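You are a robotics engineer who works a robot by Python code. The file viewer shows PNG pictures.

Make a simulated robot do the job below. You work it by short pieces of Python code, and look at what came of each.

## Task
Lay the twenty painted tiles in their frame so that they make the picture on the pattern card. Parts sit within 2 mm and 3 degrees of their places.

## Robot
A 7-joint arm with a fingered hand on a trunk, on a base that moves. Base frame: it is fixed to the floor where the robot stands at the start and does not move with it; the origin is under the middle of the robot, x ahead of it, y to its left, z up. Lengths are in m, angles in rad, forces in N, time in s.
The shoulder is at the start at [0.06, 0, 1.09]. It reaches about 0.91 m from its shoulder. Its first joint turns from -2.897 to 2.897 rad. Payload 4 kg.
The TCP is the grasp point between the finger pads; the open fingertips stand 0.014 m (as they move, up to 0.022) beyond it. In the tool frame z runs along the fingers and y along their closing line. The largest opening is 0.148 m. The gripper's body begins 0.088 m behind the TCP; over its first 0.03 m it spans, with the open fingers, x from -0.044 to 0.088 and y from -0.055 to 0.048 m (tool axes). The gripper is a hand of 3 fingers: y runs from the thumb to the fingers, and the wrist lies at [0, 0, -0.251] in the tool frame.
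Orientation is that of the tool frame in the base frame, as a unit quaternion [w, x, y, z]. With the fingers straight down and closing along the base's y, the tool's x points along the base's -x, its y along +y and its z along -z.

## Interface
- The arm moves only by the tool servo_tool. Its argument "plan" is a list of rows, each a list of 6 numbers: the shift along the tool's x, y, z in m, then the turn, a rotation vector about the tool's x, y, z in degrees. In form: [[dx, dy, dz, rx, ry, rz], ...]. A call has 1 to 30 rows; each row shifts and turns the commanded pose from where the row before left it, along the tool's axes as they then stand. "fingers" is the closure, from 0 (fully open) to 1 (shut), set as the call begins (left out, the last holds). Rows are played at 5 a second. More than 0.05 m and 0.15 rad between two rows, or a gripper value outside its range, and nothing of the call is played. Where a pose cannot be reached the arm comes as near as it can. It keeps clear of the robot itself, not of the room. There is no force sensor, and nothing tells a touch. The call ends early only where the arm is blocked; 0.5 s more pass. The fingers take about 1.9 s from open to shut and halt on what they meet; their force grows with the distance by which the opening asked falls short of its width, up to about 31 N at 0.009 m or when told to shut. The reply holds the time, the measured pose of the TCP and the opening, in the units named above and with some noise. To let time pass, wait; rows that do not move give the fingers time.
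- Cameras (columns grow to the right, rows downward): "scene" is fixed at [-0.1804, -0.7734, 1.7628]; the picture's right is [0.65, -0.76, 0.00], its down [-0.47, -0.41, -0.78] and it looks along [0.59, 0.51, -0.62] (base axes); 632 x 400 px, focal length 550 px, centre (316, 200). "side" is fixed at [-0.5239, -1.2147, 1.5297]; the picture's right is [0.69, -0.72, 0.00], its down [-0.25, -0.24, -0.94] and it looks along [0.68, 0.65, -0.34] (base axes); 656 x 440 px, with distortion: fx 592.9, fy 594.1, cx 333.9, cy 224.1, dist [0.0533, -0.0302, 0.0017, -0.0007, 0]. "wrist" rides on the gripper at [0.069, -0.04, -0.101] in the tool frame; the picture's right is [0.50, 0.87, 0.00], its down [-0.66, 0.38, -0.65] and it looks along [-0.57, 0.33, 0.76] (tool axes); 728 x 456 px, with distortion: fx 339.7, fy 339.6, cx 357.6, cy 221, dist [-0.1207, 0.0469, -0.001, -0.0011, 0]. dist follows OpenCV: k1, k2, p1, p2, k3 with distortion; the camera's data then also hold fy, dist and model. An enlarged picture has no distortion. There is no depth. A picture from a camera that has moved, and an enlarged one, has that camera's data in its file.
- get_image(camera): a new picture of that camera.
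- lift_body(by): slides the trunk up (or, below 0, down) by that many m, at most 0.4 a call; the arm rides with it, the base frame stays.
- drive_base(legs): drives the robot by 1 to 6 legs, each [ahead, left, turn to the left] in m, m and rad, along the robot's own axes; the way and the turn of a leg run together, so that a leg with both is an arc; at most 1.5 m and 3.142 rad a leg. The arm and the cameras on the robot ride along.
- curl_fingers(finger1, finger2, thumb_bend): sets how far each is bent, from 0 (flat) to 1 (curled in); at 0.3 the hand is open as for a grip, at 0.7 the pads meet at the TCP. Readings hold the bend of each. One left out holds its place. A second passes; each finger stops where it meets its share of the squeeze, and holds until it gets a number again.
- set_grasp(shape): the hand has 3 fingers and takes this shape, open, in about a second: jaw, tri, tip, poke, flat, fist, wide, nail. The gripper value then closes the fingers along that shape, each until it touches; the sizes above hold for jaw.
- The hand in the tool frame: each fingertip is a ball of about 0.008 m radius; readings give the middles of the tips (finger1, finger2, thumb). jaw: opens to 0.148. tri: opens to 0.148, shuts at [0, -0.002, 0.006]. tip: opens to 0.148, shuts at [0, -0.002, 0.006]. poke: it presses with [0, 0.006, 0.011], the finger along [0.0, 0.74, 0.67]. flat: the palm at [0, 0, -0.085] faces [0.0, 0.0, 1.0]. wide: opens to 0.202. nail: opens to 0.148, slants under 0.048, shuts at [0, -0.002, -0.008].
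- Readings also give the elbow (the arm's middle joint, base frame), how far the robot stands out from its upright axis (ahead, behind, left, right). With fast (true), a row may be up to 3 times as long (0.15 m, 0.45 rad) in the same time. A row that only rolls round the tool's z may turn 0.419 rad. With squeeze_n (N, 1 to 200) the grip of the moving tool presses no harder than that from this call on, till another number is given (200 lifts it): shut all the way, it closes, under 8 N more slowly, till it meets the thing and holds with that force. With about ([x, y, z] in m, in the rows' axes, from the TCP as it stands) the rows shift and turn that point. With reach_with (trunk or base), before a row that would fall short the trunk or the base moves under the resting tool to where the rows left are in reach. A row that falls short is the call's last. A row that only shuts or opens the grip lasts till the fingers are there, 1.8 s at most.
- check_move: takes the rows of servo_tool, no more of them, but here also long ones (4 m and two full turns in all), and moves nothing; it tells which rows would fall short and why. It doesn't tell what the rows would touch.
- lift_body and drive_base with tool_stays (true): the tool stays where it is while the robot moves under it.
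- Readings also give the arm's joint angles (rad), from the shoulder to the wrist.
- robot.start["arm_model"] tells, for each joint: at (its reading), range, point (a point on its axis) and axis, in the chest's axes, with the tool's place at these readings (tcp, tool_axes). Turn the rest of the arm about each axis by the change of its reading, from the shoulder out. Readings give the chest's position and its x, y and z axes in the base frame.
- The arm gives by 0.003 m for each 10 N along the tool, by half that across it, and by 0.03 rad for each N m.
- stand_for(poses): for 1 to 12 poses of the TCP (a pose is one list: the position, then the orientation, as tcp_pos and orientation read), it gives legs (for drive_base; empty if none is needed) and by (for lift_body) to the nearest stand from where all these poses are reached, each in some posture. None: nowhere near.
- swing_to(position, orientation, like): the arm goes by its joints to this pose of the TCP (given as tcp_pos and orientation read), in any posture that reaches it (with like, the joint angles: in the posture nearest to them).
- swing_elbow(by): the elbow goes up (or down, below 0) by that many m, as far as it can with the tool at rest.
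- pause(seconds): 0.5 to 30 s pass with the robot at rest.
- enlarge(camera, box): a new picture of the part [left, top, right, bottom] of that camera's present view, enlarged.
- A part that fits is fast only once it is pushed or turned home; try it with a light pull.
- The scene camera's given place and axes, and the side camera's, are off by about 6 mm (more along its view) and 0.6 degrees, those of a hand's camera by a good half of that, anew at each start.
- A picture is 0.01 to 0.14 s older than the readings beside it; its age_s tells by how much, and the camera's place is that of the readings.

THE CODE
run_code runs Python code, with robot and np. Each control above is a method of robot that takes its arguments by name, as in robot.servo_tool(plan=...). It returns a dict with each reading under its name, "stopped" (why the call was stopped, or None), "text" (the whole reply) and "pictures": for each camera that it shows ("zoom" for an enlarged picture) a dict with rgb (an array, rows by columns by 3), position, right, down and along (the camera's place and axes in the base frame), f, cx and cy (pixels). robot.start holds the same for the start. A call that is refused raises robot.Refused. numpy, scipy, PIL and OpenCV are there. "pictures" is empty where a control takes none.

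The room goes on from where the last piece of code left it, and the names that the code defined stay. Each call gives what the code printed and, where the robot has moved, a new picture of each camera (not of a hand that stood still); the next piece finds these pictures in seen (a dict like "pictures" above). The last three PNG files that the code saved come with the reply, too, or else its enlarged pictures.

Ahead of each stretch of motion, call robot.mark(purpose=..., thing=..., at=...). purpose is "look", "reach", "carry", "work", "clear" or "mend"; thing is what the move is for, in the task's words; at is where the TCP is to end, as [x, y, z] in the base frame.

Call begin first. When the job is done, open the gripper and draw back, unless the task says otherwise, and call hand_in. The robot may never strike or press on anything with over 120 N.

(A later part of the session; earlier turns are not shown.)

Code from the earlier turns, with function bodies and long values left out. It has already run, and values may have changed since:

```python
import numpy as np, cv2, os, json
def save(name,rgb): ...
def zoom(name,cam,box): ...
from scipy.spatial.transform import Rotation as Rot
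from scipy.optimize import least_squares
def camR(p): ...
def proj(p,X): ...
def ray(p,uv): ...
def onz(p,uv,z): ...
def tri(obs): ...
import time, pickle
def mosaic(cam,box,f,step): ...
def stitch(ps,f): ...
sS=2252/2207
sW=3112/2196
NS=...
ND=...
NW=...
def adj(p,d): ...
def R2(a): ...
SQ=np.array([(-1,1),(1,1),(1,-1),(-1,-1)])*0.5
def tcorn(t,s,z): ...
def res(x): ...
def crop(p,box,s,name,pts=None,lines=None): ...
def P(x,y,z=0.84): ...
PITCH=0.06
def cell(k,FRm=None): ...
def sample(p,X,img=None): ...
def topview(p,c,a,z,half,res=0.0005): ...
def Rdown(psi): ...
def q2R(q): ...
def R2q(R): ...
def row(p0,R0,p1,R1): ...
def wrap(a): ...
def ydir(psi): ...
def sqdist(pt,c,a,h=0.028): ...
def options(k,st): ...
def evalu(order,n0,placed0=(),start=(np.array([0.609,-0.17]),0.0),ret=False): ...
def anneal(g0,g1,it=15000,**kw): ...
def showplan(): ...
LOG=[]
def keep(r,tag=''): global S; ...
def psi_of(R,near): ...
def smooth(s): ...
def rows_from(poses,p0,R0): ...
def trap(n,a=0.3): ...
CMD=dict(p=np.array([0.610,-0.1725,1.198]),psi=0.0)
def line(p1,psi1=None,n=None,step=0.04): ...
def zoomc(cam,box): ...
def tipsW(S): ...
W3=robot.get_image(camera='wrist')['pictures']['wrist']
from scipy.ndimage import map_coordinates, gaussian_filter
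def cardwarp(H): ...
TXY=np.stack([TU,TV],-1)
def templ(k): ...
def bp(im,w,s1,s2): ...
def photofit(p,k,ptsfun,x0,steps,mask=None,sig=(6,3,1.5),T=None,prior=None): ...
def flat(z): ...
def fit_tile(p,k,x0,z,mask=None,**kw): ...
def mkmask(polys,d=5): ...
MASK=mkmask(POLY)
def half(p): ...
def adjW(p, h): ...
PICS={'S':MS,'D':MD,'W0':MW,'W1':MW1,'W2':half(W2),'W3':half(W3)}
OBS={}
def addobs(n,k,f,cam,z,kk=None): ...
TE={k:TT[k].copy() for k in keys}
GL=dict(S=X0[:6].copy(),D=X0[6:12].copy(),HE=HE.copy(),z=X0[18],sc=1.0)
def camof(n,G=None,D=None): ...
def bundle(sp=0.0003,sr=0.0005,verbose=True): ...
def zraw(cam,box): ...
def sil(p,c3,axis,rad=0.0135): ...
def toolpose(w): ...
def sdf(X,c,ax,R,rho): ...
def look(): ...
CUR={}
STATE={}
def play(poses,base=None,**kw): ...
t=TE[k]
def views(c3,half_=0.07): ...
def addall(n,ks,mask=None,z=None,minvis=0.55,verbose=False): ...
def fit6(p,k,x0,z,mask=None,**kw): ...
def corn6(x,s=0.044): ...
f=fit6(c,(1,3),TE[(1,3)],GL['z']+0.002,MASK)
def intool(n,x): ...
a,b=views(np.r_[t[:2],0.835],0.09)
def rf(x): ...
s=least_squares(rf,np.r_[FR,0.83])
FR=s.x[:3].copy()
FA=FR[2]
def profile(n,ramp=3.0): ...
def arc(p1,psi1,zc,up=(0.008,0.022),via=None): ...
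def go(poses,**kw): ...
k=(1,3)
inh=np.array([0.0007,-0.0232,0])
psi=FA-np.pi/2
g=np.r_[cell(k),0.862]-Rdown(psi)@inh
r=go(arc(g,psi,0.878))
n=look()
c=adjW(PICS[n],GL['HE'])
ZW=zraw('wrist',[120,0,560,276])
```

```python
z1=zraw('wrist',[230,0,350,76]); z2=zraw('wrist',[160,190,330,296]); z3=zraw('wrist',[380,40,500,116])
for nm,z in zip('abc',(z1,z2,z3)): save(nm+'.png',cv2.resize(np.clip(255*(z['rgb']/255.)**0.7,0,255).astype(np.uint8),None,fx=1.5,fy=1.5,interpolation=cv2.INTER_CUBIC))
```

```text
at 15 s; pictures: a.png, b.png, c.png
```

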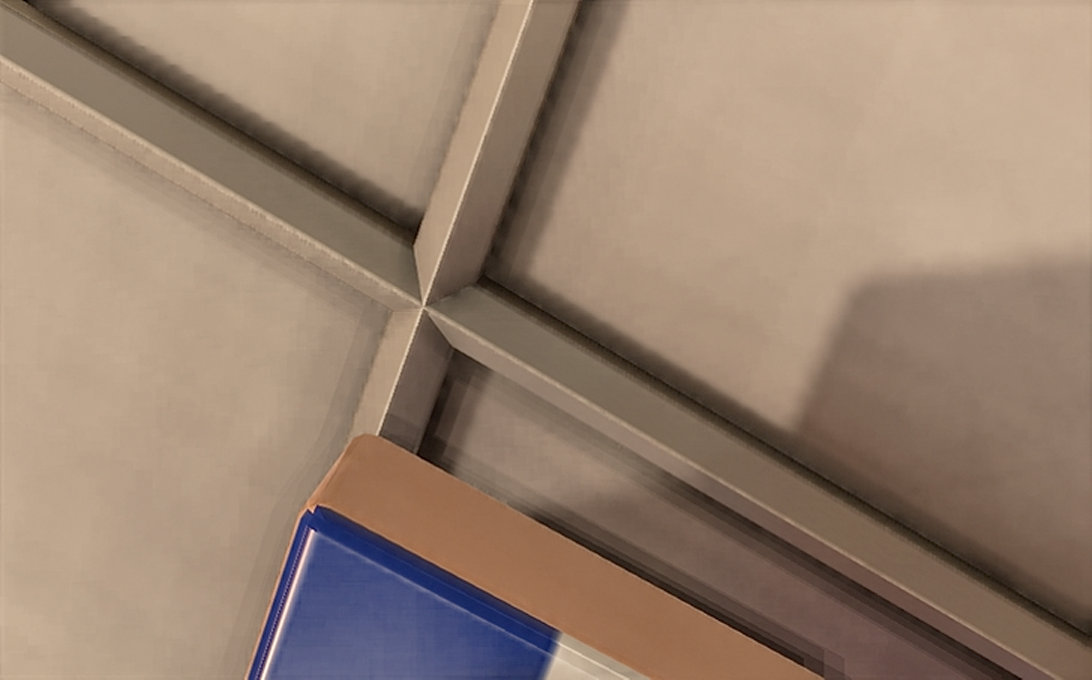

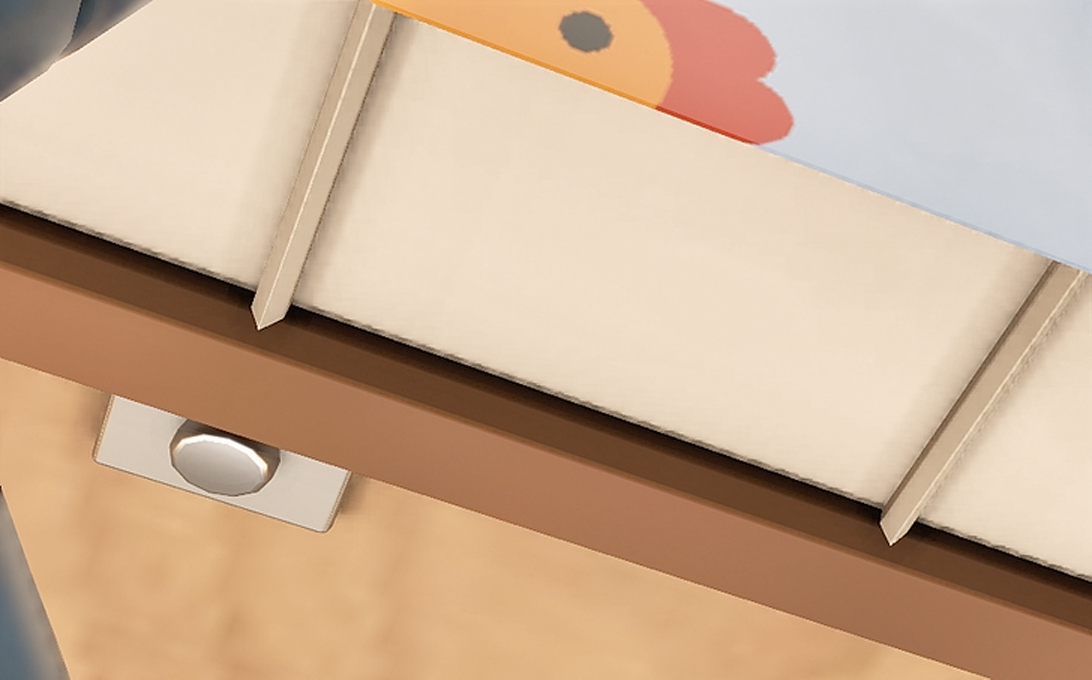

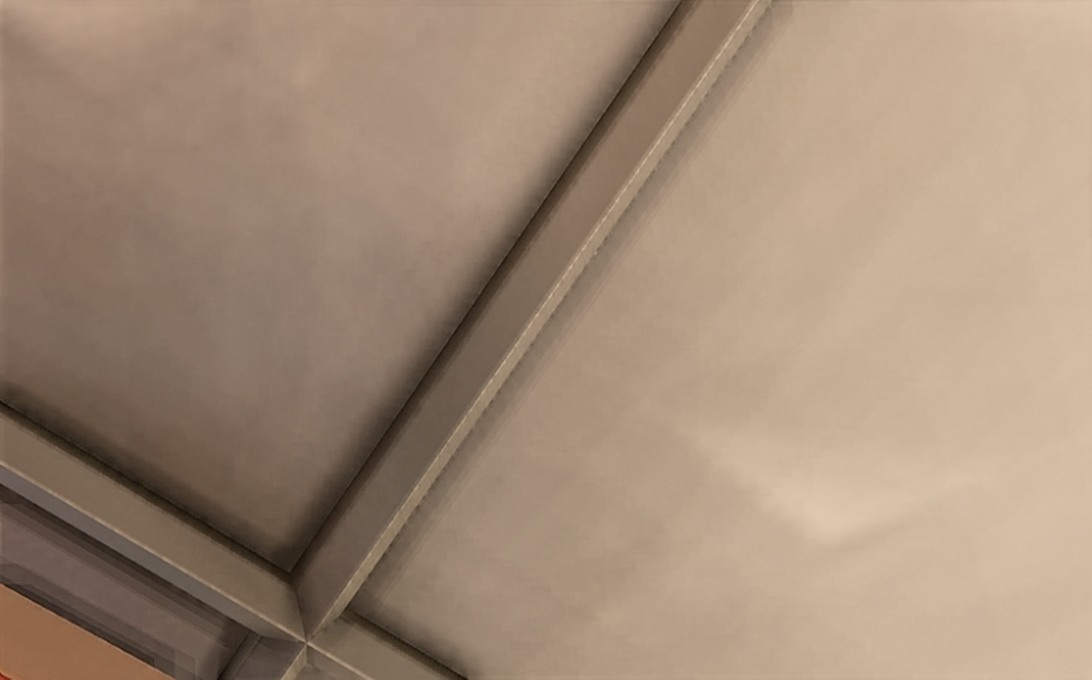

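```python
c=adjW(z1,GL['HE']); ZA=0.831
ap=onz(c,[(np.array([423,306])+0.5)/1.5-0.5],ZA)[0]; print(ap)
for dz in (0.001,0.0015,0.002,0.0025,0.003):
    q=onz(c,(np.array([(413,243),(487,281),(455,347),(388,312)])+0.5)/1.5-0.5,ZA-dz); print(dz,(((q-ap)[:,:2])@R2(FA)*1000).round(2).tolist())
c3=adjW(z3,GL['HE']); ap3=onz(c3,[(np.array([306,641])+0.5)/1.5-0.5],ZA)[0]; print(ap3,np.linalg.norm(ap3-ap))
for dz in (0.003,0.0035,0.004,0.0045,0.005):
    q=onz(c3,(np.array([(289,572)])+0.5)/1.5-0.5,ZA-dz); print('base',dz,(((q-ap3)[:,:2])@R2(FA)*1000).round(2).tolist())
def node(i,j,F=None):
    F=FR if F is None else F; return F[:2]+R2(F[2])@np.array([(i-2)*PITCH,(2.5-j)*PITCH])
print(node(2,3),node(3,3))
cw=adjW(PICS['W8'],GL['HE'])
L=[np.array([np.r_[node(i,j),ZA] for j in np.linspace(0,5,40)]) for i in range(5)]+[np.array([np.r_[node(i,j),ZA] for i in np.linspace(0,4,40)]) for j in range(6)]
def vis_only(c,Ls):
    o=[]
    for l in Ls:
        d=l-c['position']; ok=(d@c['along'])/np.linalg.norm(d,axis=1)>0.55
        if ok.sum()>1: o.append(l[ok])
    return o
crop(cw,(0,0,728,456),2,'a.png',lines=vis_only(cw,L))
```

```text
[0.6663 0.0258 0.831 ]
0.001 [[-1.32, 1.8], [1.99, 2.02], [1.69, -1.1], [-1.35, -1.26]]
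0.0015 [[-1.37, 1.67], [1.95, 1.89], [1.65, -1.25], [-1.4, -1.4]]
0.002 [[-1.42, 1.54], [1.91, 1.76], [1.61, -1.39], [-1.45, -1.55]]
0.0025 [[-1.47, 1.4], [1.87, 1.63], [1.57, -1.53], [-1.51, -1.69]]
0.003 [[-1.53, 1.27], [1.83, 1.49], [1.53, -1.67], [-1.56, -1.83]]
[0.7269 0.0214 0.831 ] 0.060741127796522916
base 0.003 [[-1.76, 1.65]]
base 0.0035 [[-1.59, 1.52]]
base 0.004 [[-1.42, 1.39]]
base 0.0045 [[-1.25, 1.26]]
base 0.005 [[-1.08, 1.13]]
[0.6642 0.0261] [0.7241 0.0218]
at 15 s; pictures: a.png
```

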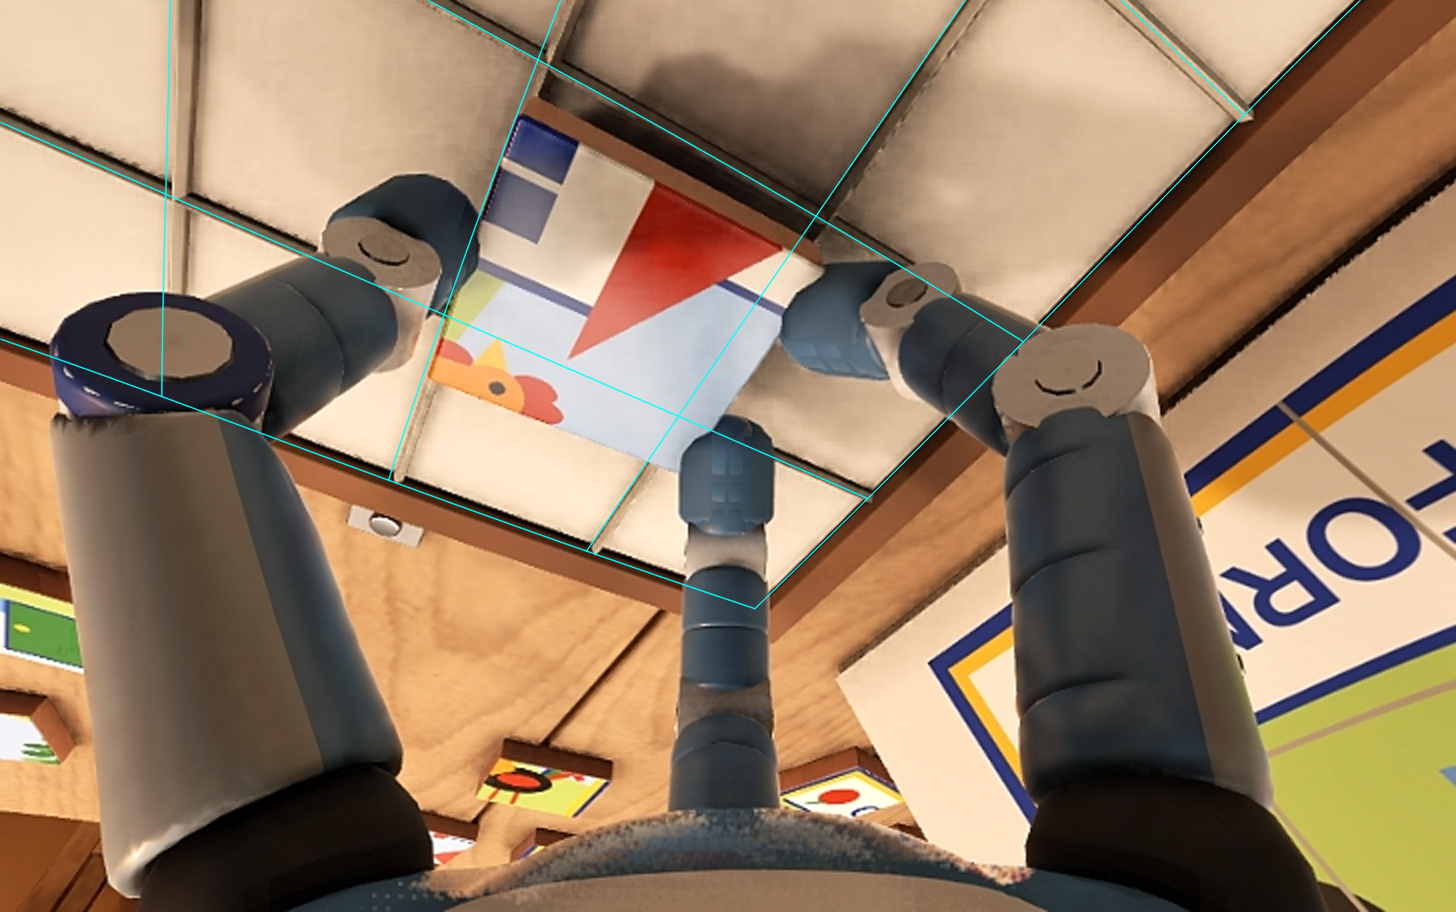

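```python
POLYG=[[(160,108),(180,90),(205,84),(232,92),(243,110),(240,135),(222,152),(205,182),(165,202),(135,222),(170,290),(208,375),(222,440),(222,456),(40,456),(48,400),(22,212),(22,170),(45,148),(100,142),(130,130)],
[(336,225),(355,205),(375,205),(390,222),(388,410),(333,410)],
[(386,158),(400,138),(412,128),(450,128),(480,132),(485,147),(525,160),(570,162),(585,210),(640,385),(665,456),(495,456),(508,400),(497,228),(450,194),(398,188)],
[(200,430),(330,400),(420,400),(520,430),(520,456),(200,456)]]
MASKG=mkmask(POLYG,7)
def maskfor(p,M):
    H,W=p['rgb'].shape[:2]; u,v=np.meshgrid(np.arange(0,W,2),np.arange(0,H,2)); ref=half(W3); ref={**ref,'position':p['position'],'right':p['right'],'down':p['down'],'along':p['along']}
    uv=proj(ref,p['position']+ray(p,np.c_[u.ravel(),v.ravel()])).astype(np.float32).reshape(*u.shape,2)
    m=cv2.remap(M,uv[...,0],uv[...,1],cv2.INTER_NEAREST); m=cv2.resize(m,(W,H),interpolation=cv2.INTER_NEAREST)
    return m*cv2.erode((p['rgb'].sum(2)>0).astype(np.uint8),np.ones((7,7),np.uint8))
def sharp():
    ps=[robot.enlarge(camera='wrist',box=b)['pictures']['zoom'] for b in ([10,0,374,228],[340,0,704,228],[170,130,534,358])]
    return stitch(ps,640)
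def box_poly(p,C,th=0.0103,R=None):
    uv=proj(p,np.r_[C,C-[0,0,th]]); return cv2.convexHull(np.clip(uv,-5000,5000).astype(np.int32))
def camshift(c,d,ctr):
    q=adj(c,np.r_[0,0,0,d[3:]]); q['position']=ctr+Rot.from_rotvec(d[3:]).apply(c['position']-ctr)+d[:3]; return q
UU=np.arange(-0.010,0.01001,0.0001)
def ridge_obs(c,mask):
    img=np.log(c['rgb'].astype(np.float32).mean(2)+12); mk=mask.astype(np.float32); segs=[]; Rf=R2(FR[2])
    cand=[(node(i,j+a),Rf@[0,-1],Rf@[1,0]) for i in (1,2,3) for j in range(5) for a in (0.22,0.41,0.59,0.78)]+[(node(i+a,j),Rf@[1,0],Rf@[0,1]) for j in (1,2,3,4) for i in range(4) for a in (0.22,0.41,0.59,0.78)]
    for m,t,nn in cand:
        d=np.r_[m,ZA]-c['position']
        if d@c['along']<0.55*np.linalg.norm(d) or np.linalg.norm(d)>0.26: continue
        tt=np.linspace(-0.005,0.005,21); X=np.dstack([m+tt[:,None,None]*t+UU[None,:,None]*nn,np.full((21,len(UU)),ZA)])
        if sample(c,X[:,45:-45],mk).min()<0.99: continue
        pr=sample(c,X,img).mean(0); g=np.abs(gaussian_filter(pr,1.5,order=1)); g=np.maximum(g-0.7*gaussian_filter(g,8),0); g=np.sqrt(g/(g[40:-40].max()+1e-9))
        uc=(c['position'][:2]-m)@nn; H=c['position'][2]-ZA; sg=np.sign(uc); f=lambda u,h:u+(uc-u)*h/(H+h)
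        E=[0,f(sg*0.0015,0.0022),f(sg*0.0015,0.0037)]; Wt=[1,0.7,1 if abs(E[2]-E[1])>0.0003 else 0.3]
        fs=f(-sg*0.0015,0.0022)
        if fs*sg<-0.0003: E.append(fs); Wt.append(0.7)
        else: Wt[0]=1.5
        segs.append(dict(m=m,t=t,n=nn,sc=sum(w*np.interp(UU+e,UU,g) for e,w in zip(E,Wt))/sum(Wt)))
    return segs
def locate(c,mask,tileobs=(),ctr=None,rng=0.004,use_ridges=True,sp=0.002,sr=0.004):
    # true camera pose from the dividers and from tiles of known pose; tileobs: (world corners, pixels, sigma in m)
    c0=c; ctr=c['position']+0.13*c['along'] if ctr is None else ctr; d=np.zeros(6)
    def solve(robs):
        def rf(d):
            q=camshift(c0,d,ctr); r=[d/np.array([sp]*3+[sr]*3)]
            if robs:
                X=onz(q,np.array([o[0] for o in robs]),ZA)[:,:2]; r.append(np.array([(x-o[1])@o[2] for x,o in zip(X,robs)])/0.0003)
            for C,uv,sg in tileobs: r.append(((proj(q,C)-uv)*np.linalg.norm(C.mean(0)-q['position'])/q['f']/sg).ravel())
            return np.concatenate(r)
        return least_squares(rf,d,loss='cauchy',f_scale=1.5,x_scale=0.001) 
    robs=[]; s=None
    if len(tileobs): s=solve([]); d=s.x; c=camshift(c0,d,ctr)
    for it in range(3 if use_ridges else 0):
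        segs=ridge_obs(c,mask)
        if len(segs)<3: break
        best=np.zeros(3)
        if it==0:
            G=np.arange(-rng,rng+1e-9,0.0002); DX,DY,DA=np.meshgrid(G,G,np.arange(-0.012,0.0121,0.003),indexing='ij'); tot=0
            for sg in segs:
                v=sg['m']-ctr[:2]; tot=tot+np.interp((DX-DA*v[1])*sg['n'][0]+(DY+DA*v[0])*sg['n'][1],UU,gaussian_filter(sg['sc'],2))
            i=np.argmax(tot); best=np.array([DX.flat[i],DY.flat[i],DA.flat[i]])
        robs=[]
        for sg in segs:
            v=sg['m']-ctr[:2]; e=(best[:2]+best[2]*np.array([-v[1],v[0]]))@sg['n']; sc=sg['sc']*np.exp(-0.5*((UU-e)/(0.0016 if it==0 else 0.001))**2); u=UU[np.argmax(sc)]
            robs.append((proj(c,np.r_[sg['m']+u*sg['n'],ZA])[0],sg['m'],sg['n']))
        d=d-np.r_[best[:2],0,0,0,best[2]]; s=solve(robs); d=s.x; c=camshift(c0,d,ctr)
    info=dict(d=d,nr=len(robs),nt=len(tileobs))
    if s is not None:
        info['sd']=np.sqrt(np.diag(np.linalg.inv(s.jac.T@s.jac))); info['med']=np.median(np.abs(s.fun[6:6+len(robs)]))*0.3 if robs else 0
    return c,info
t0=time.time(); MP=sharp(); c0=adjW(MP,GL['HE']); mk=maskfor(c0,MASKG)
k=(1,3); f=fit6(c0,k,np.r_[cell(k),FA,CUR['p'][2]-0.0057,0,0],None,mk); print(f['x'],f['fit'],f['vis']); print(intool('W8',f['x'])*1000)
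mk2=mk.copy(); cv2.fillPoly(mk2,[box_poly(c0,corn6(f['x'],0.057))],0)
c1,info=locate(c0,mk2,ctr=CUR['p']); print(info,time.time()-t0)
crop(c1,(0,0,MP['rgb'].shape[1],MP['rgb'].shape[0]),1,'a.png',lines=vis_only(c1,L))
crop(c0,(400,0,900,450),3,'b.png',lines=[corn6(f['x'],0.056)[[0,1,2,3,0]]])
```

```text
[ 0.6932 -0.0047 -0.0593  0.8569 -0.0043  0.0164] 0.93512166 0.9324798
[[ 29.1954 -51.4011   4.8709]
 [ 30.3646   4.5764   5.9424]
 [-25.6229   5.7486   5.7993]
 [-26.7922 -50.2289   4.7279]]
{'d': array([-0.001 ,  0.0002, -0.    ,  0.0046,  0.0022, -0.0164]), 'nr': 10, 'nt': 0, 'sd': array([0.0003, 0.0006, 0.0005, 0.0085, 0.0047, 0.0037]), 'med': np.float64(0.2205812785302063)} 4.795149803161621
at 15 s; pictures: a.png, b.png
```

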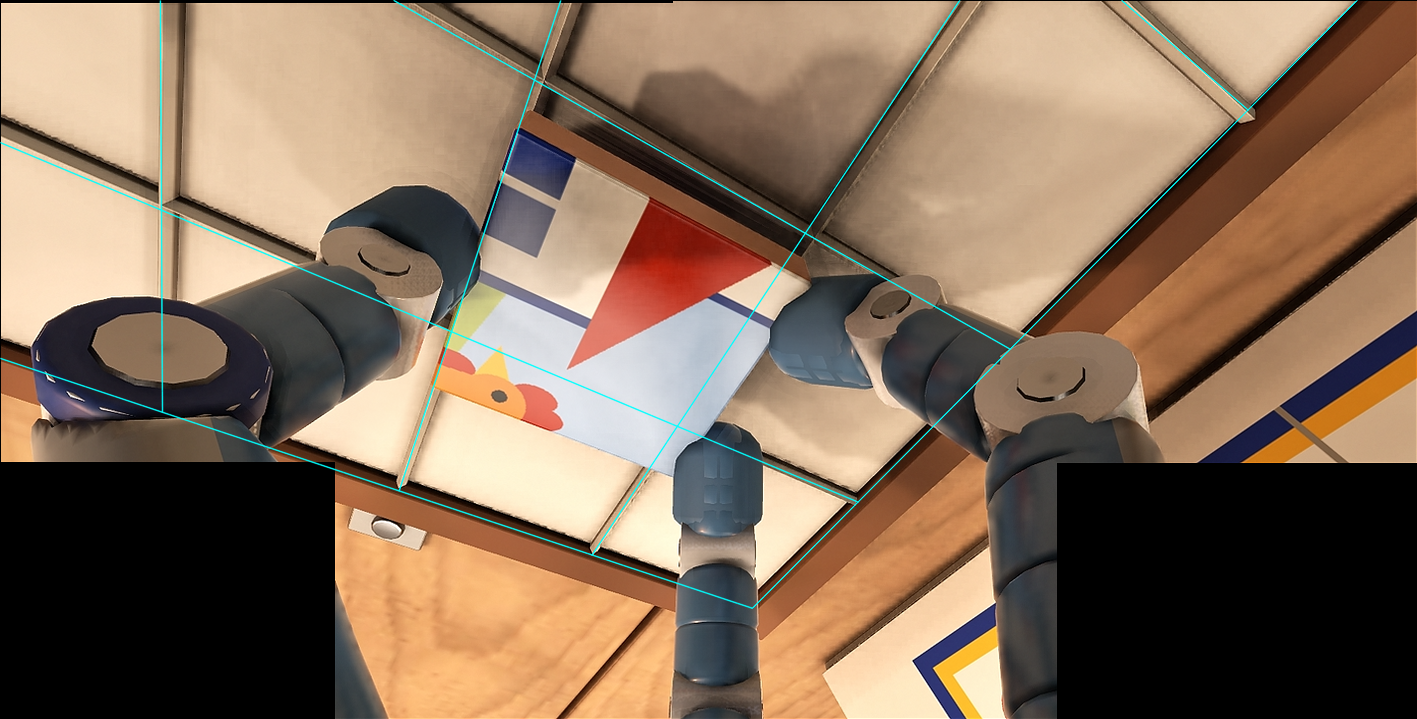

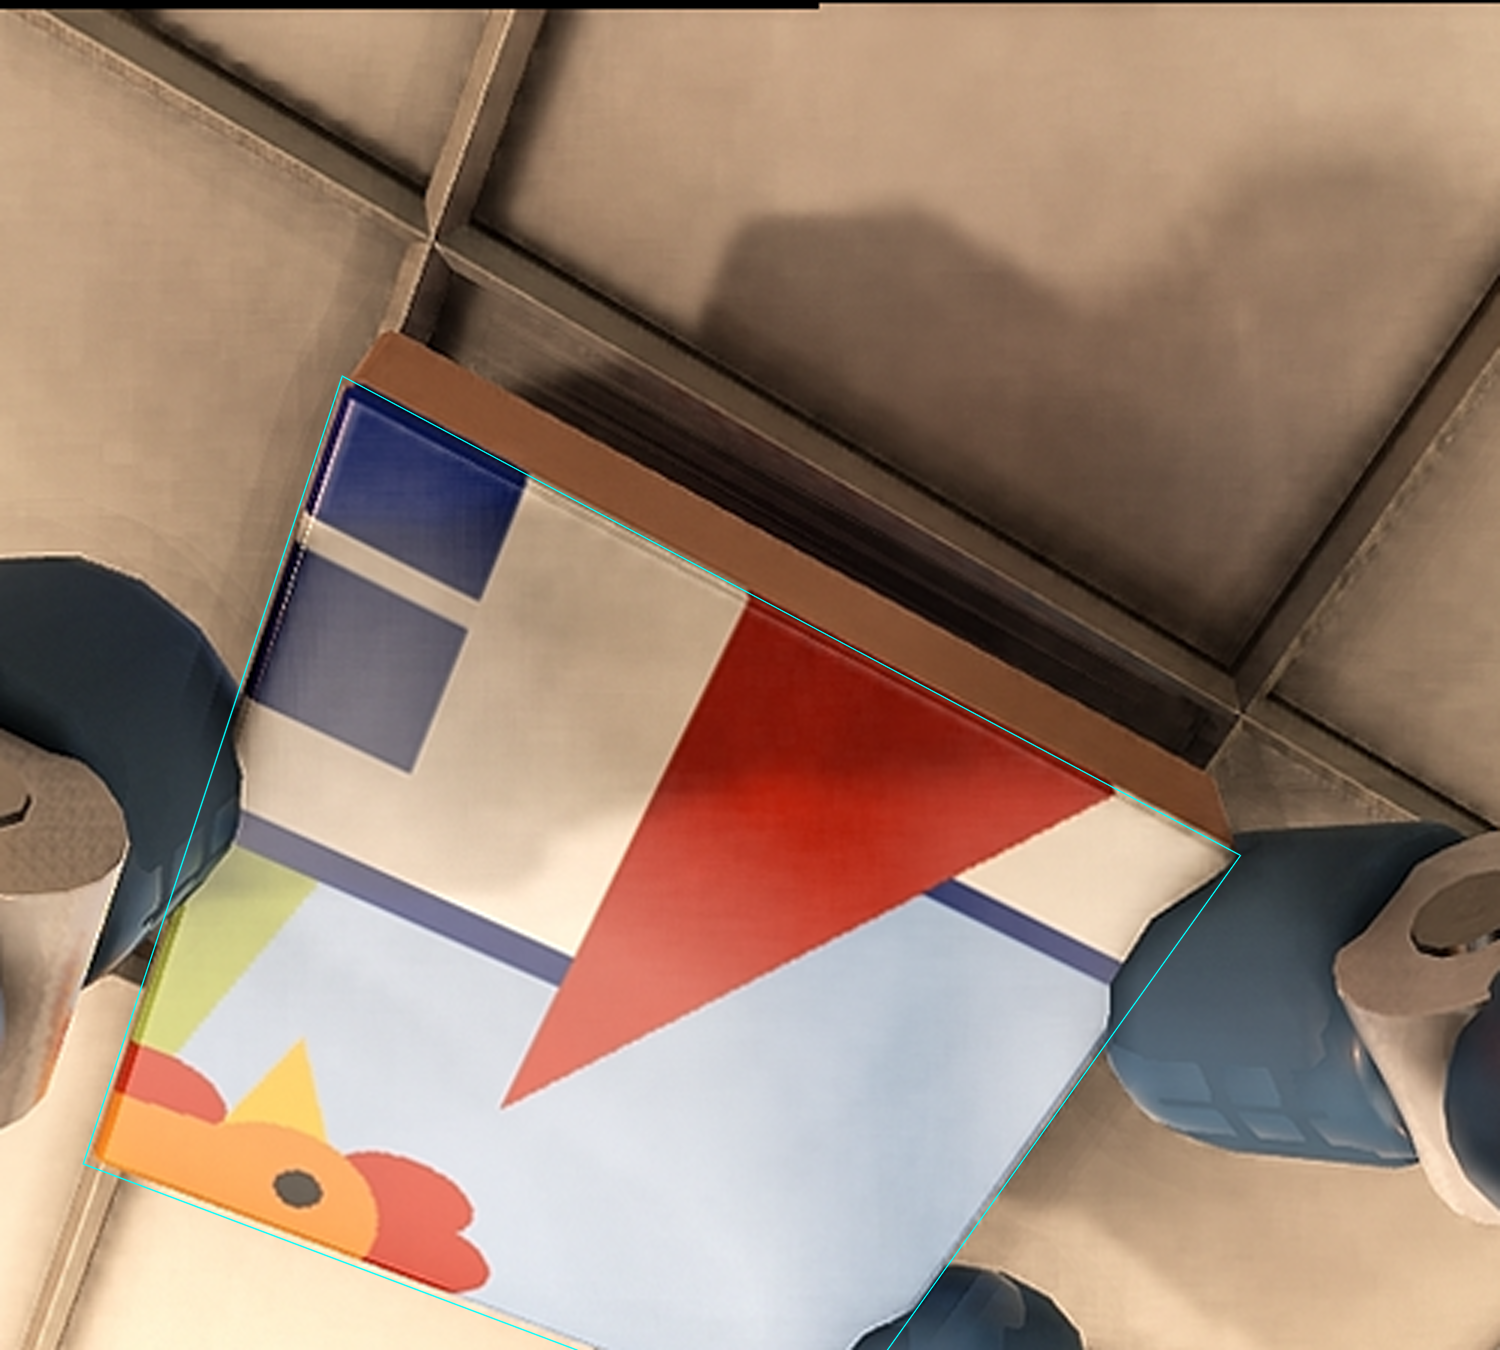

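```python
segs=ridge_obs(c0,mk2); im=c0['rgb'].copy(); im[mk2==0]//=2
for sg in segs:
    u=UU[np.argmax(sg['sc'])]; uv=proj(c0,np.r_[sg['m']+u*sg['n'],ZA])[0]; cv2.circle(im,tuple(uv.round().astype(int)),4,(0,255,0),1); print(((sg['m']-FR[:2])@R2(FA)*1000).round(),sg['n'].round(1),round(u*1000,1),sg['sc'].max().round(2))
save('a.png',im)
```

```text
[-60. -65.] [ 1.  -0.1] 1.5 0.7
[-60. -77.] [ 1.  -0.1] 1.5 0.62
[ -60. -103.] [ 1.  -0.1] 1.3 0.64
[  -0. -125.] [ 1.  -0.1] 1.9 0.69
[  -0. -137.] [ 1.  -0.1] 1.9 0.67
[60.  5.] [ 1.  -0.1] 2.7 0.56
[60. -5.] [ 1.  -0.1] 2.7 0.61
[ 60. -17.] [ 1.  -0.1] 2.8 0.66
[  60. -125.] [ 1.  -0.1] 2.7 0.59
[  60. -137.] [ 1.  -0.1] 2.7 0.57
[107.  30.] [0.1 1. ] 0.6 0.82
at 15 s; pictures: a.png
```

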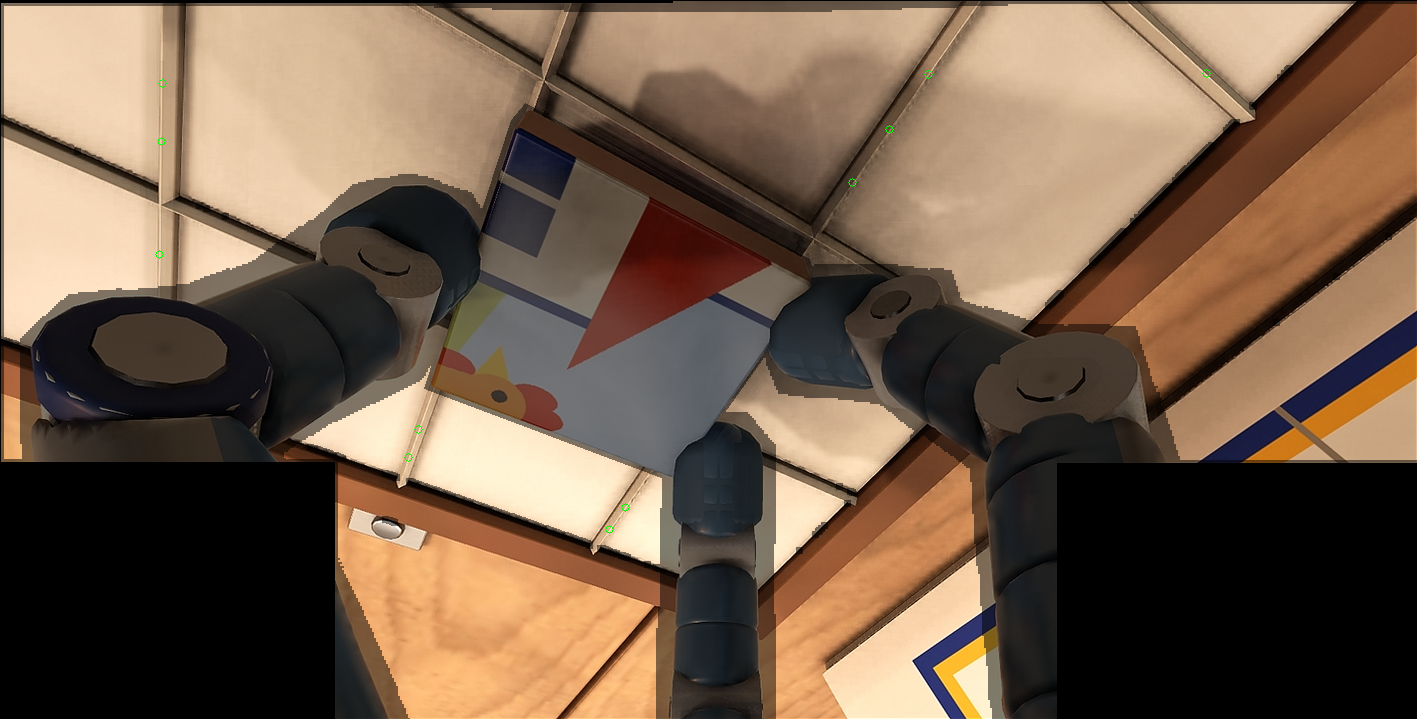

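```python
def maskfor(p,M):
    H,W=p['rgb'].shape[:2]; u,v=np.meshgrid(np.arange(0,W,2),np.arange(0,H,2)); ref=half(W3); ref={**ref,'position':p['position'],'right':p['right'],'down':p['down'],'along':p['along']}
    uv=proj(ref,p['position']+ray(p,np.c_[u.ravel(),v.ravel()])).astype(np.float32).reshape(*u.shape,2)
    m=cv2.remap(M,uv[...,0],uv[...,1],cv2.INTER_NEAREST); m=cv2.resize(m,(W,H),interpolation=cv2.INTER_NEAREST)
    if 'parts' in p:
        ok=np.zeros((H,W),np.uint8)
        for q in p['parts']:
            s=p['f']/q['f']; h,w=q['rgb'].shape[:2]; x0=p['cx']-s*q['cx']; y0=p['cy']-s*q['cy']
            ok[max(0,int(y0)+4):int(y0+s*h)-3,max(0,int(x0)+4):int(x0+s*w)-3]=1
        m=m*ok
    return m
def ridge_obs(c,mask):
    img=np.log(c['rgb'].astype(np.float32).mean(2)+12); mk=mask.astype(np.float32); segs=[]; Rf=R2(FR[2]); AA=(0.15,0.29,0.43,0.57,0.71,0.85)
    cand=[(node(i,j+a),Rf@[0,-1],Rf@[1,0]) for i in (1,2,3) for j in range(5) for a in AA]+[(node(i+a,j),Rf@[1,0],Rf@[0,1]) for j in (1,2,3,4) for i in range(4) for a in AA]
    for m,t,nn in cand:
        d=np.r_[m,ZA]-c['position']
        if d@c['along']<0.55*np.linalg.norm(d) or np.linalg.norm(d)>0.26: continue
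        tt=np.linspace(-0.004,0.004,21); X=np.dstack([m+tt[:,None,None]*t+UU[None,:,None]*nn,np.full((21,len(UU)),ZA)])
        uc=(c['position'][:2]-m)@nn; H=c['position'][2]-ZA; sg=np.sign(uc); f=lambda u,h:u+(uc-u)*h/(H+h)
        rr=(UU*sg>-0.0025)&(UU*sg<abs(f(sg*0.0015,0.0037))+0.002)
        if sample(c,X[:,rr],mk).min()<0.99: continue
        val=sample(c,X,mk).min(0)>0.99
        pr=sample(c,X,img).mean(0); g=np.abs(gaussian_filter(pr,1.5,order=1))*val; g=np.maximum(g-0.7*gaussian_filter(g,8),0); g=np.sqrt(g/(g[40:-40].max()+1e-9))
        E=[0,f(sg*0.0015,0.0022),f(sg*0.0015,0.0037)]; Wt=[1,0.7,1 if abs(E[2]-E[1])>0.0003 else 0.3]
        fs=f(-sg*0.0015,0.0022)
        if fs*sg<-0.0003: E.append(fs); Wt.append(0.7)
        else: Wt[0]=1.5
        segs.append(dict(m=m,t=t,n=nn,sc=sum(w*np.interp(UU+e,UU,g) for e,w in zip(E,Wt))/sum(Wt)))
    return segs
def locate(c,mask,tileobs=(),ctr=None,rng=0.004,use_ridges=True,sp=0.002,sr=0.003):
    c0=c; ctr=c['position']+0.13*c['along'] if ctr is None else ctr; d=np.zeros(6)
    def solve(robs,d):
        def rf(d):
            q=camshift(c0,d,ctr); r=[d/np.array([sp]*3+[sr]*3)]
            if robs:
                X=onz(q,np.array([o[0] for o in robs]),ZA)[:,:2]; r.append(np.array([(x-o[1])@o[2] for x,o in zip(X,robs)])/0.0003)
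            for C,uv,sg in tileobs: r.append(((proj(q,C)-uv)*np.linalg.norm(C.mean(0)-q['position'])/q['f']/sg).ravel())
            return np.concatenate(r)
        s=least_squares(rf,d,loss='soft_l1',f_scale=1.5,x_scale=0.001)
        return least_squares(rf,s.x,loss='cauchy',f_scale=2.0,x_scale=0.001)
    robs=[]; s=None
    if len(tileobs): s=solve([],d); d=s.x; c=camshift(c0,d,ctr); rng=min(rng,0.002)
    for it in range(3 if use_ridges else 0):
        segs=ridge_obs(c,mask)
        if len(segs)<3: break
        best=np.zeros(2)
        if it==0:
            G=np.arange(-rng,rng+1e-9,0.0002); DX,DY=np.meshgrid(G,G,indexing='ij'); tot=-(DX**2+DY**2)*1e4
            for sg in segs: tot=tot+np.interp(DX*sg['n'][0]+DY*sg['n'][1],UU,gaussian_filter(sg['sc'],3))
            i=np.argmax(tot); best=np.array([DX.flat[i],DY.flat[i]])
        robs=[]
        for sg in segs:
            e=best@sg['n']; sc=sg['sc']*np.exp(-0.5*((UU-e)/(0.002 if it==0 else 0.0012))**2); u=UU[np.argmax(sc)]
            robs.append((proj(c,np.r_[sg['m']+u*sg['n'],ZA])[0],sg['m'],sg['n']))
        s=solve(robs,d); d=s.x; c=camshift(c0,d,ctr)
    info=dict(d=d,nr=len(robs),nt=len(tileobs),robs=robs)
    if s is not None:
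        info['sd']=np.sqrt(np.diag(np.linalg.inv(s.jac.T@s.jac))); info['med']=np.median(np.abs(s.fun[6:6+len(robs)]))*0.3 if robs else 0
    return c,info
def pinfo(i): print('cam fix mm/mrad',(i['d']*1000).round(1),'sd',(i.get('sd',np.zeros(6))*1000).round(1),'ridges',i['nr'],'tiles',i['nt'],'med %.2f'%i.get('med',0))
mk=maskfor(c0,MASKG); mk2=mk.copy(); cv2.fillPoly(mk2,[box_poly(c0,corn6(f['x'],0.057))],0)
c1,info=locate(c0,mk2,ctr=CUR['p']); pinfo(info)
crop(c1,(0,0,MP['rgb'].shape[1],MP['rgb'].shape[0]),1,'a.png',lines=vis_only(c1,L))
def moved(X,d,ctr): return ctr+Rot.from_rotvec(d[3:]).apply(X-ctr)+d[:3]
Ct=moved(corn6(f['x'],0.056),info['d'],CUR['p']); print(Ct, 'off',((Ct.mean(0)[:2]-cell(k))@R2(FA)*1000))
tp=moved(CUR['p'],info['d'],CUR['p']); print('true-cmd',(tp-CMD['p'])*1000)
```

```text
cam fix mm/mrad [-2.2 -0.1 -1.6 -0.2  0.7 -0.3] sd [0.1 0.1 0.2 2.4 1.9 1.1] ridges 31 tiles 0 med 0.09
[[ 0.6648  0.0249  0.8556]
 [ 0.7206  0.0215  0.8547]
 [ 0.7173 -0.0344  0.855 ]
 [ 0.6614 -0.031   0.8559]] off [-1.0576  1.1479]
true-cmd [-1.4646 -0.0107 -1.3258]
at 15 s; pictures: a.png
```

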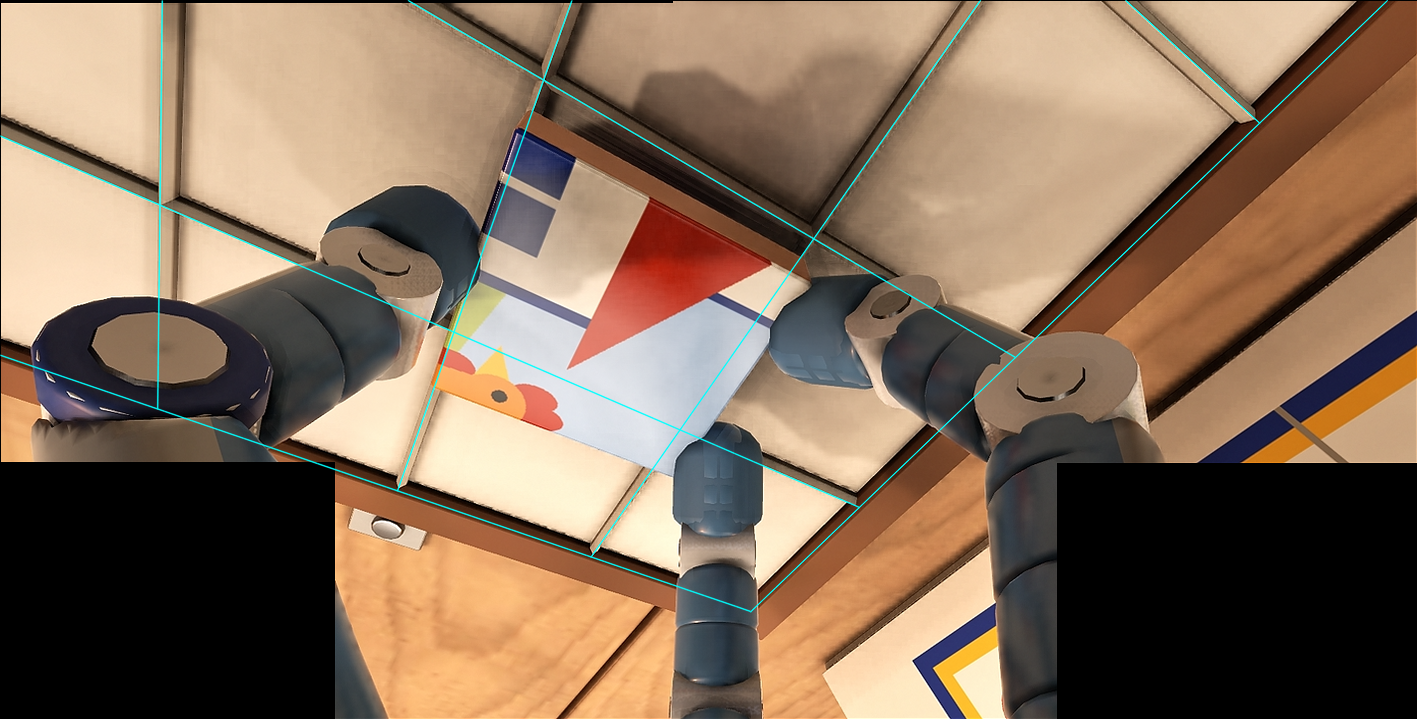

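```python
TH=0.0103; ZFL=ZA-0.0037
def target_cmd(Ct,tp,k,zbot):
    ce=Ct.mean(0); e=Ct[1]-Ct[0]+Ct[2]-Ct[3]; da=wrap(FR[2]-np.arctan2(e[1],e[0]))
    xy=cell(k)+R2(da)@(tp[:2]-ce[:2]); dz=zbot+TH-ce[2]
    return CMD['p']+np.r_[xy-tp[:2],dz],CMD['psi']+da
g,psi=target_cmd(Ct,tp,k,ZFL+0.0005); print(g-CMD['p'],np.degrees(psi-CMD['psi']))
def descend(g,psi):
    h=CMD['p'][2]-g[2]; return [(g+[0,0,h*s],psi) for s in (0.75,0.35,0.08,0)]
r=play(descend(g,psi)); n=look(); Wa=PICS[n]
robot.mark(purpose='clear',thing='tile with the rooster head',at=[*map(float,g)])
r=keep(robot.curl_fingers(finger1=0.60,finger2=0.60,thumb_bend=0.39),'curl'); print(r['time_s'],r['bend'],r['fingertips'])
n=look(); MP=sharp(); c0=adjW(MP,GL['HE']); mk=maskfor(c0,MASK*MASKG)
f=fit6(c0,k,np.r_[cell(k),FA,ZFL+TH,0,0],None,mk); print(f['x'],f['fit'])
mk2=mk.copy(); cv2.fillPoly(mk2,[box_poly(c0,corn6(f['x'],0.057))],0)
c1,info=locate(c0,mk2,ctr=CUR['p']); pinfo(info)
Ct=moved(corn6(f['x'],0.056),info['d'],CUR['p']); print(Ct, 'off',((Ct.mean(0)[:2]-cell(k))@R2(FA)*1000))
tp=moved(CUR['p'],info['d'],CUR['p']); print('true-cmd',(tp-CMD['p'])*1000)
save('a.png',np.vstack([Wa['rgb'][:300],PICS[n]['rgb'][:300]])); crop(c1,(200,0,1100,600),1.5,'b.png')
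```

```text
[ 0.0009 -0.0015 -0.0172] -0.7079068354539276
t 16.5 rows 4 stopped None q [-0.595, 0.824, -0.578, 1.948, 0.78, 0.602, -0.421] trunk 0.01 tips [[0.0178, 0.0111, 0.0051], [-0.0181, 0.012, 0.0057], [-0.0004, -0.0567, 0.0068]]
W9 tool-cmd mm [-1.3  0.3  2.5] deg [-0.11 -0.38 -0.11] tcp-tool [ 0.2 -0.   1.7]
17.8 [0.6, 0.62, 0.41] [[0.0232, 0.0139, 0.0059], [-0.0198, 0.0131, 0.0053], [0.0001, -0.0686, 0.0068]]
W10 tool-cmd mm [-1.8  0.1  3.8] deg [-0.23 -0.32 -0.29] tcp-tool [-0.  -0.8 -1.1]
[ 0.6922 -0.0057 -0.1093  0.8419 -0.0641  0.0031] 0.9335752
cam fix mm/mrad [-1.8  1.3  0.1 -0.2  0.9  0.1] sd [0.1 0.2 0.2 2.6 1.9 1.2] ridges 26 tiles 0 med 0.13
[[ 0.6656  0.0265  0.8401]
 [ 0.7213  0.0204  0.8403]
 [ 0.7152 -0.0351  0.8439]
 [ 0.6595 -0.029   0.8437]] off [-1.7115  1.533 ]
true-cmd [-3.5684  1.4693  3.8367]
at 18 s; pictures: scene, wrist, side, a.png, b.png
```

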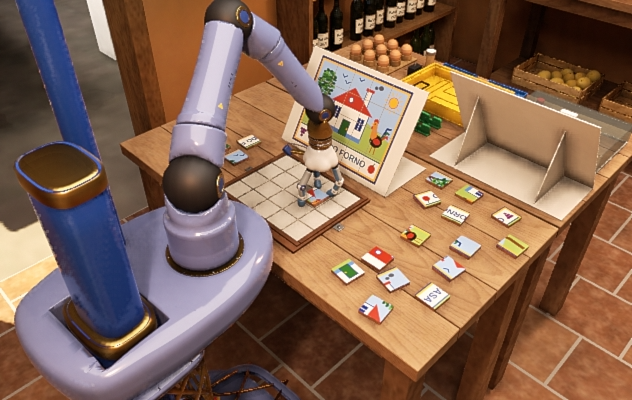

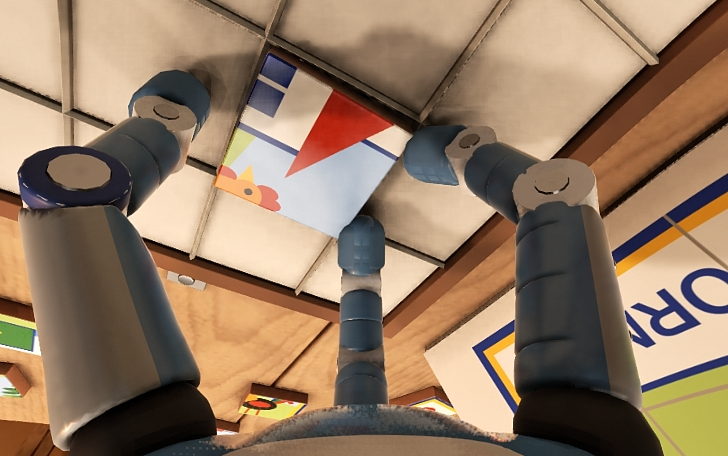

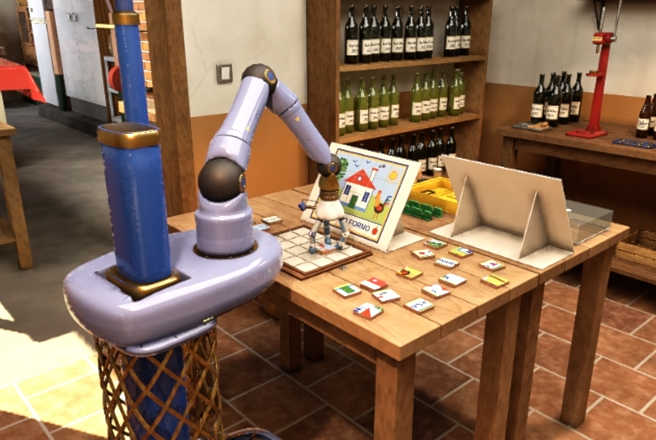

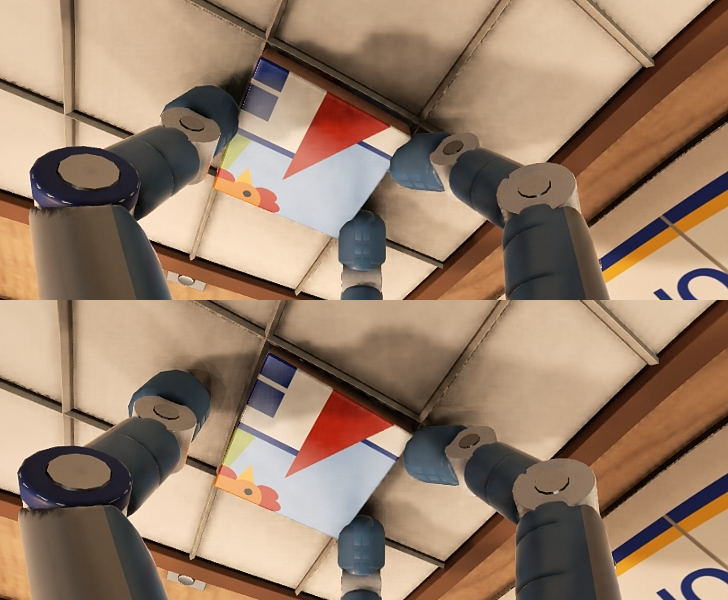

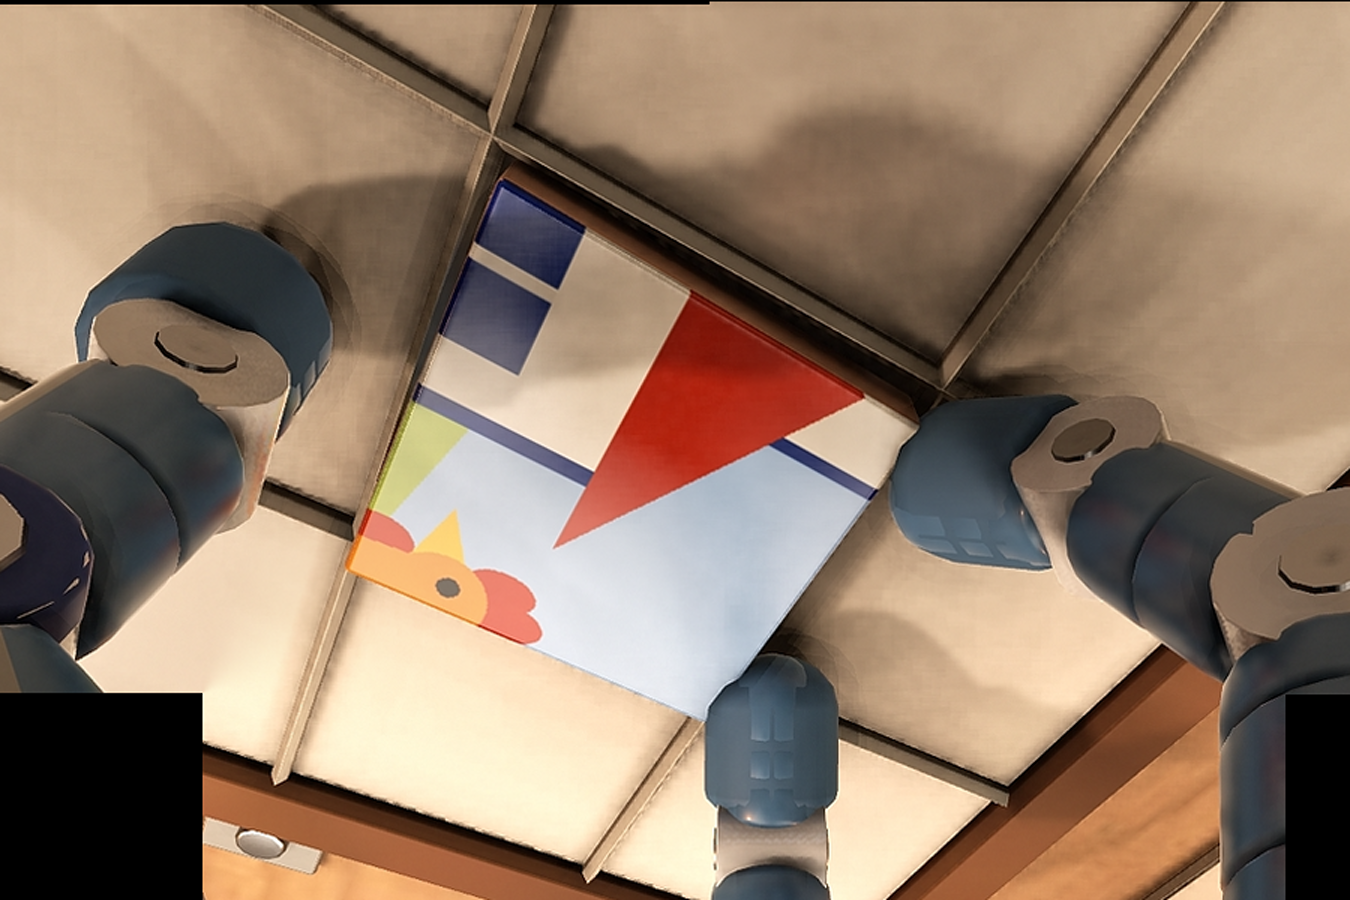

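```python
AM=robot.start['arm_model']
def fk(s):
    q=s['joint angles']; T=np.eye(4)
    for i in range(7):
        R=Rot.from_rotvec(np.array(AM['axis'][i])/np.linalg.norm(AM['axis'][i])*(q[i]-AM['at'][i])).as_matrix(); p=np.array(AM['point'][i]); Ti=np.eye(4); Ti[:3,:3]=R; Ti[:3,3]=p-R@p; T=T@Ti
    p=T[:3,:3]@np.array(AM['tcp'])+T[:3,3]; R=T[:3,:3]@np.array(AM['tool_axes']).T
    C=np.array(s['chest axes']).T
    return np.array(s['chest position'])+C@p,C@R
last=None
for s in LOG[2:]:
    if 'cmd' in s: last=s['cmd']
    p,R=fk(s); print(s['tag'],s['time_s'],'fk-cmd',((p-last[0])*1000).round(1),'tcp-cmd',((np.array(s['tcp_pos'])-last[0])*1000).round(1),'rot fk',np.degrees(Rot.from_matrix(R@Rdown(last[1]).T).as_rotvec()).round(2),s['chest position'],s['joint angles'])
for n in ('W8','W9','W10'):
    c0=adjW(PICS[n],GL['HE']); mk=MASKG*MASK; p=STATE[n]['p']
    f=fit6(c0,k,np.r_[cell(k),FA,p[2]-0.0057,0,0],None,mk); mk2=mk.copy(); cv2.fillPoly(mk2,[box_poly(c0,corn6(f['x'],0.057))],0)
    c1,info=locate(c0,mk2,ctr=p); pinfo(info); Ct=moved(corn6(f['x'],0.056),info['d'],p); print(n,'true',moved(p,info['d'],p),'tile off',((Ct.mean(0)[:2]-cell(k))@R2(FA)*1000),Ct[:,2]); print((intool(n,f['x'])*1000).round(1).tolist())
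a,b=views(np.r_[cell(k),0.84],0.08); crop(a,(0,0,632,400),2,'a.png',pts=tipsW(S)); crop(b,(0,0,656,440),2,'b.png',pts=tipsW(S))
```

```text
servo 6.0 fk-cmd [-2.3  0.1  0.3] tcp-cmd [-2.6 -2.1  0.5] rot fk [-0.08  0.18 -0.35] [0.2275, -0.0631, 1.1447] [0.147, 0.569, -0.211, 2.173, 0.271, 0.426, -2.098]
curl 7.4 fk-cmd [-1.7  0.   1. ] tcp-cmd [-2.4 -2.1  0.7] rot fk [-0.09  0.08 -0.35] [0.2277, -0.0631, 1.1447] [0.147, 0.567, -0.211, 2.173, 0.271, 0.426, -2.098]
servo 10.6 fk-cmd [-0.9 -0.  -0.1] tcp-cmd [-1.6 -1.7 -0.9] rot fk [-0.07  0.29 -0.08] [0.228, -0.0632, 1.1446] [-0.145, 0.887, -0.618, 1.733, 0.705, 0.761, -0.764]
servo 11.6 fk-cmd [-0.8  0.6  1.5] tcp-cmd [-0.7 -1.4  1.6] rot fk [-0.08 -0.09 -0.23] [0.2277, -0.0631, 1.1446] [-0.112, 0.955, -0.569, 1.705, 0.742, 0.707, -0.773]
curl 12.9 fk-cmd [-1.4  0.3  1.1] tcp-cmd [-0.9 -1.6  1.5] rot fk [-0.14 -0.07 -0.17] [0.2278, -0.0631, 1.1446] [-0.112, 0.955, -0.569, 1.707, 0.742, 0.705, -0.775]
servo 15.2 fk-cmd [-1.5  0.2 -0.2] tcp-cmd [-1.1  0.7  0.1] rot fk [-0.19 -0.07 -0.4 ] [0.2276, -0.0643, 1.1435] [-0.62, 0.798, -0.607, 1.951, 0.756, 0.632, -0.405]
servo 16.5 fk-cmd [-2.4  0.5  3.6] tcp-cmd [-1.1  0.3  4.3] rot fk [-0.14 -0.23 -0.1 ] [0.2271, -0.0641, 1.1435] [-0.595, 0.824, -0.578, 1.948, 0.78, 0.602, -0.421]
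curl 17.8 fk-cmd [-2.5 -0.2  2.9] tcp-cmd [-1.8 -0.7  2.7] rot fk [-0.35 -0.22 -0.17] [0.2272, -0.0643, 1.1434] [-0.597, 0.826, -0.579, 1.948, 0.778, 0.6, -0.417]
cam fix mm/mrad [-2.3 -0.  -1.6 -0.9  0.2 -0.2] sd [0.1 0.1 0.2 2.5 1.9 1.1] ridges 30 tiles 0 med 0.09
W8 true [ 0.7135 -0.0083  0.8607] tile off [-1.1309  1.1159] [0.8555 0.8546 0.855  0.8559]
[[29.2, -51.4, 4.9], [30.3, 4.6, 6.0], [-25.7, 5.8, 5.8], [-26.8, -50.2, 4.7]]
cam fix mm/mrad [-1.5  0.  -0.6  0.9  0.4 -0.8] sd [0.1 0.1 0.1 2.5 1.8 1.2] ridges 25 tiles 0 med 0.02
W9 true [ 0.7131 -0.0094  0.8467] tile off [-1.7464 -0.411 ] [0.8406 0.841  0.8416 0.8412]
[[29.0, -51.4, 5.8], [29.4, 4.6, 5.7], [-26.5, 5.1, 5.2], [-27.0, -50.9, 5.3]]
cam fix mm/mrad [-0.8 -0.6 -1.4  0.7 21.8  1.5] sd [0.1 0.2 0.2 2.7 2.4 1.4] ridges 25 tiles 0 med 0.12
W10 true [ 0.7134 -0.0103  0.8471] tile off [-0.722  -0.4043] [0.8396 0.8385 0.8422 0.8433]
[[30.6, -49.7, 8.2], [29.4, 6.2, 8.4], [-26.5, 5.1, 5.0], [-25.3, -50.9, 4.7]]
at 18 s; pictures: a.png, b.png
```

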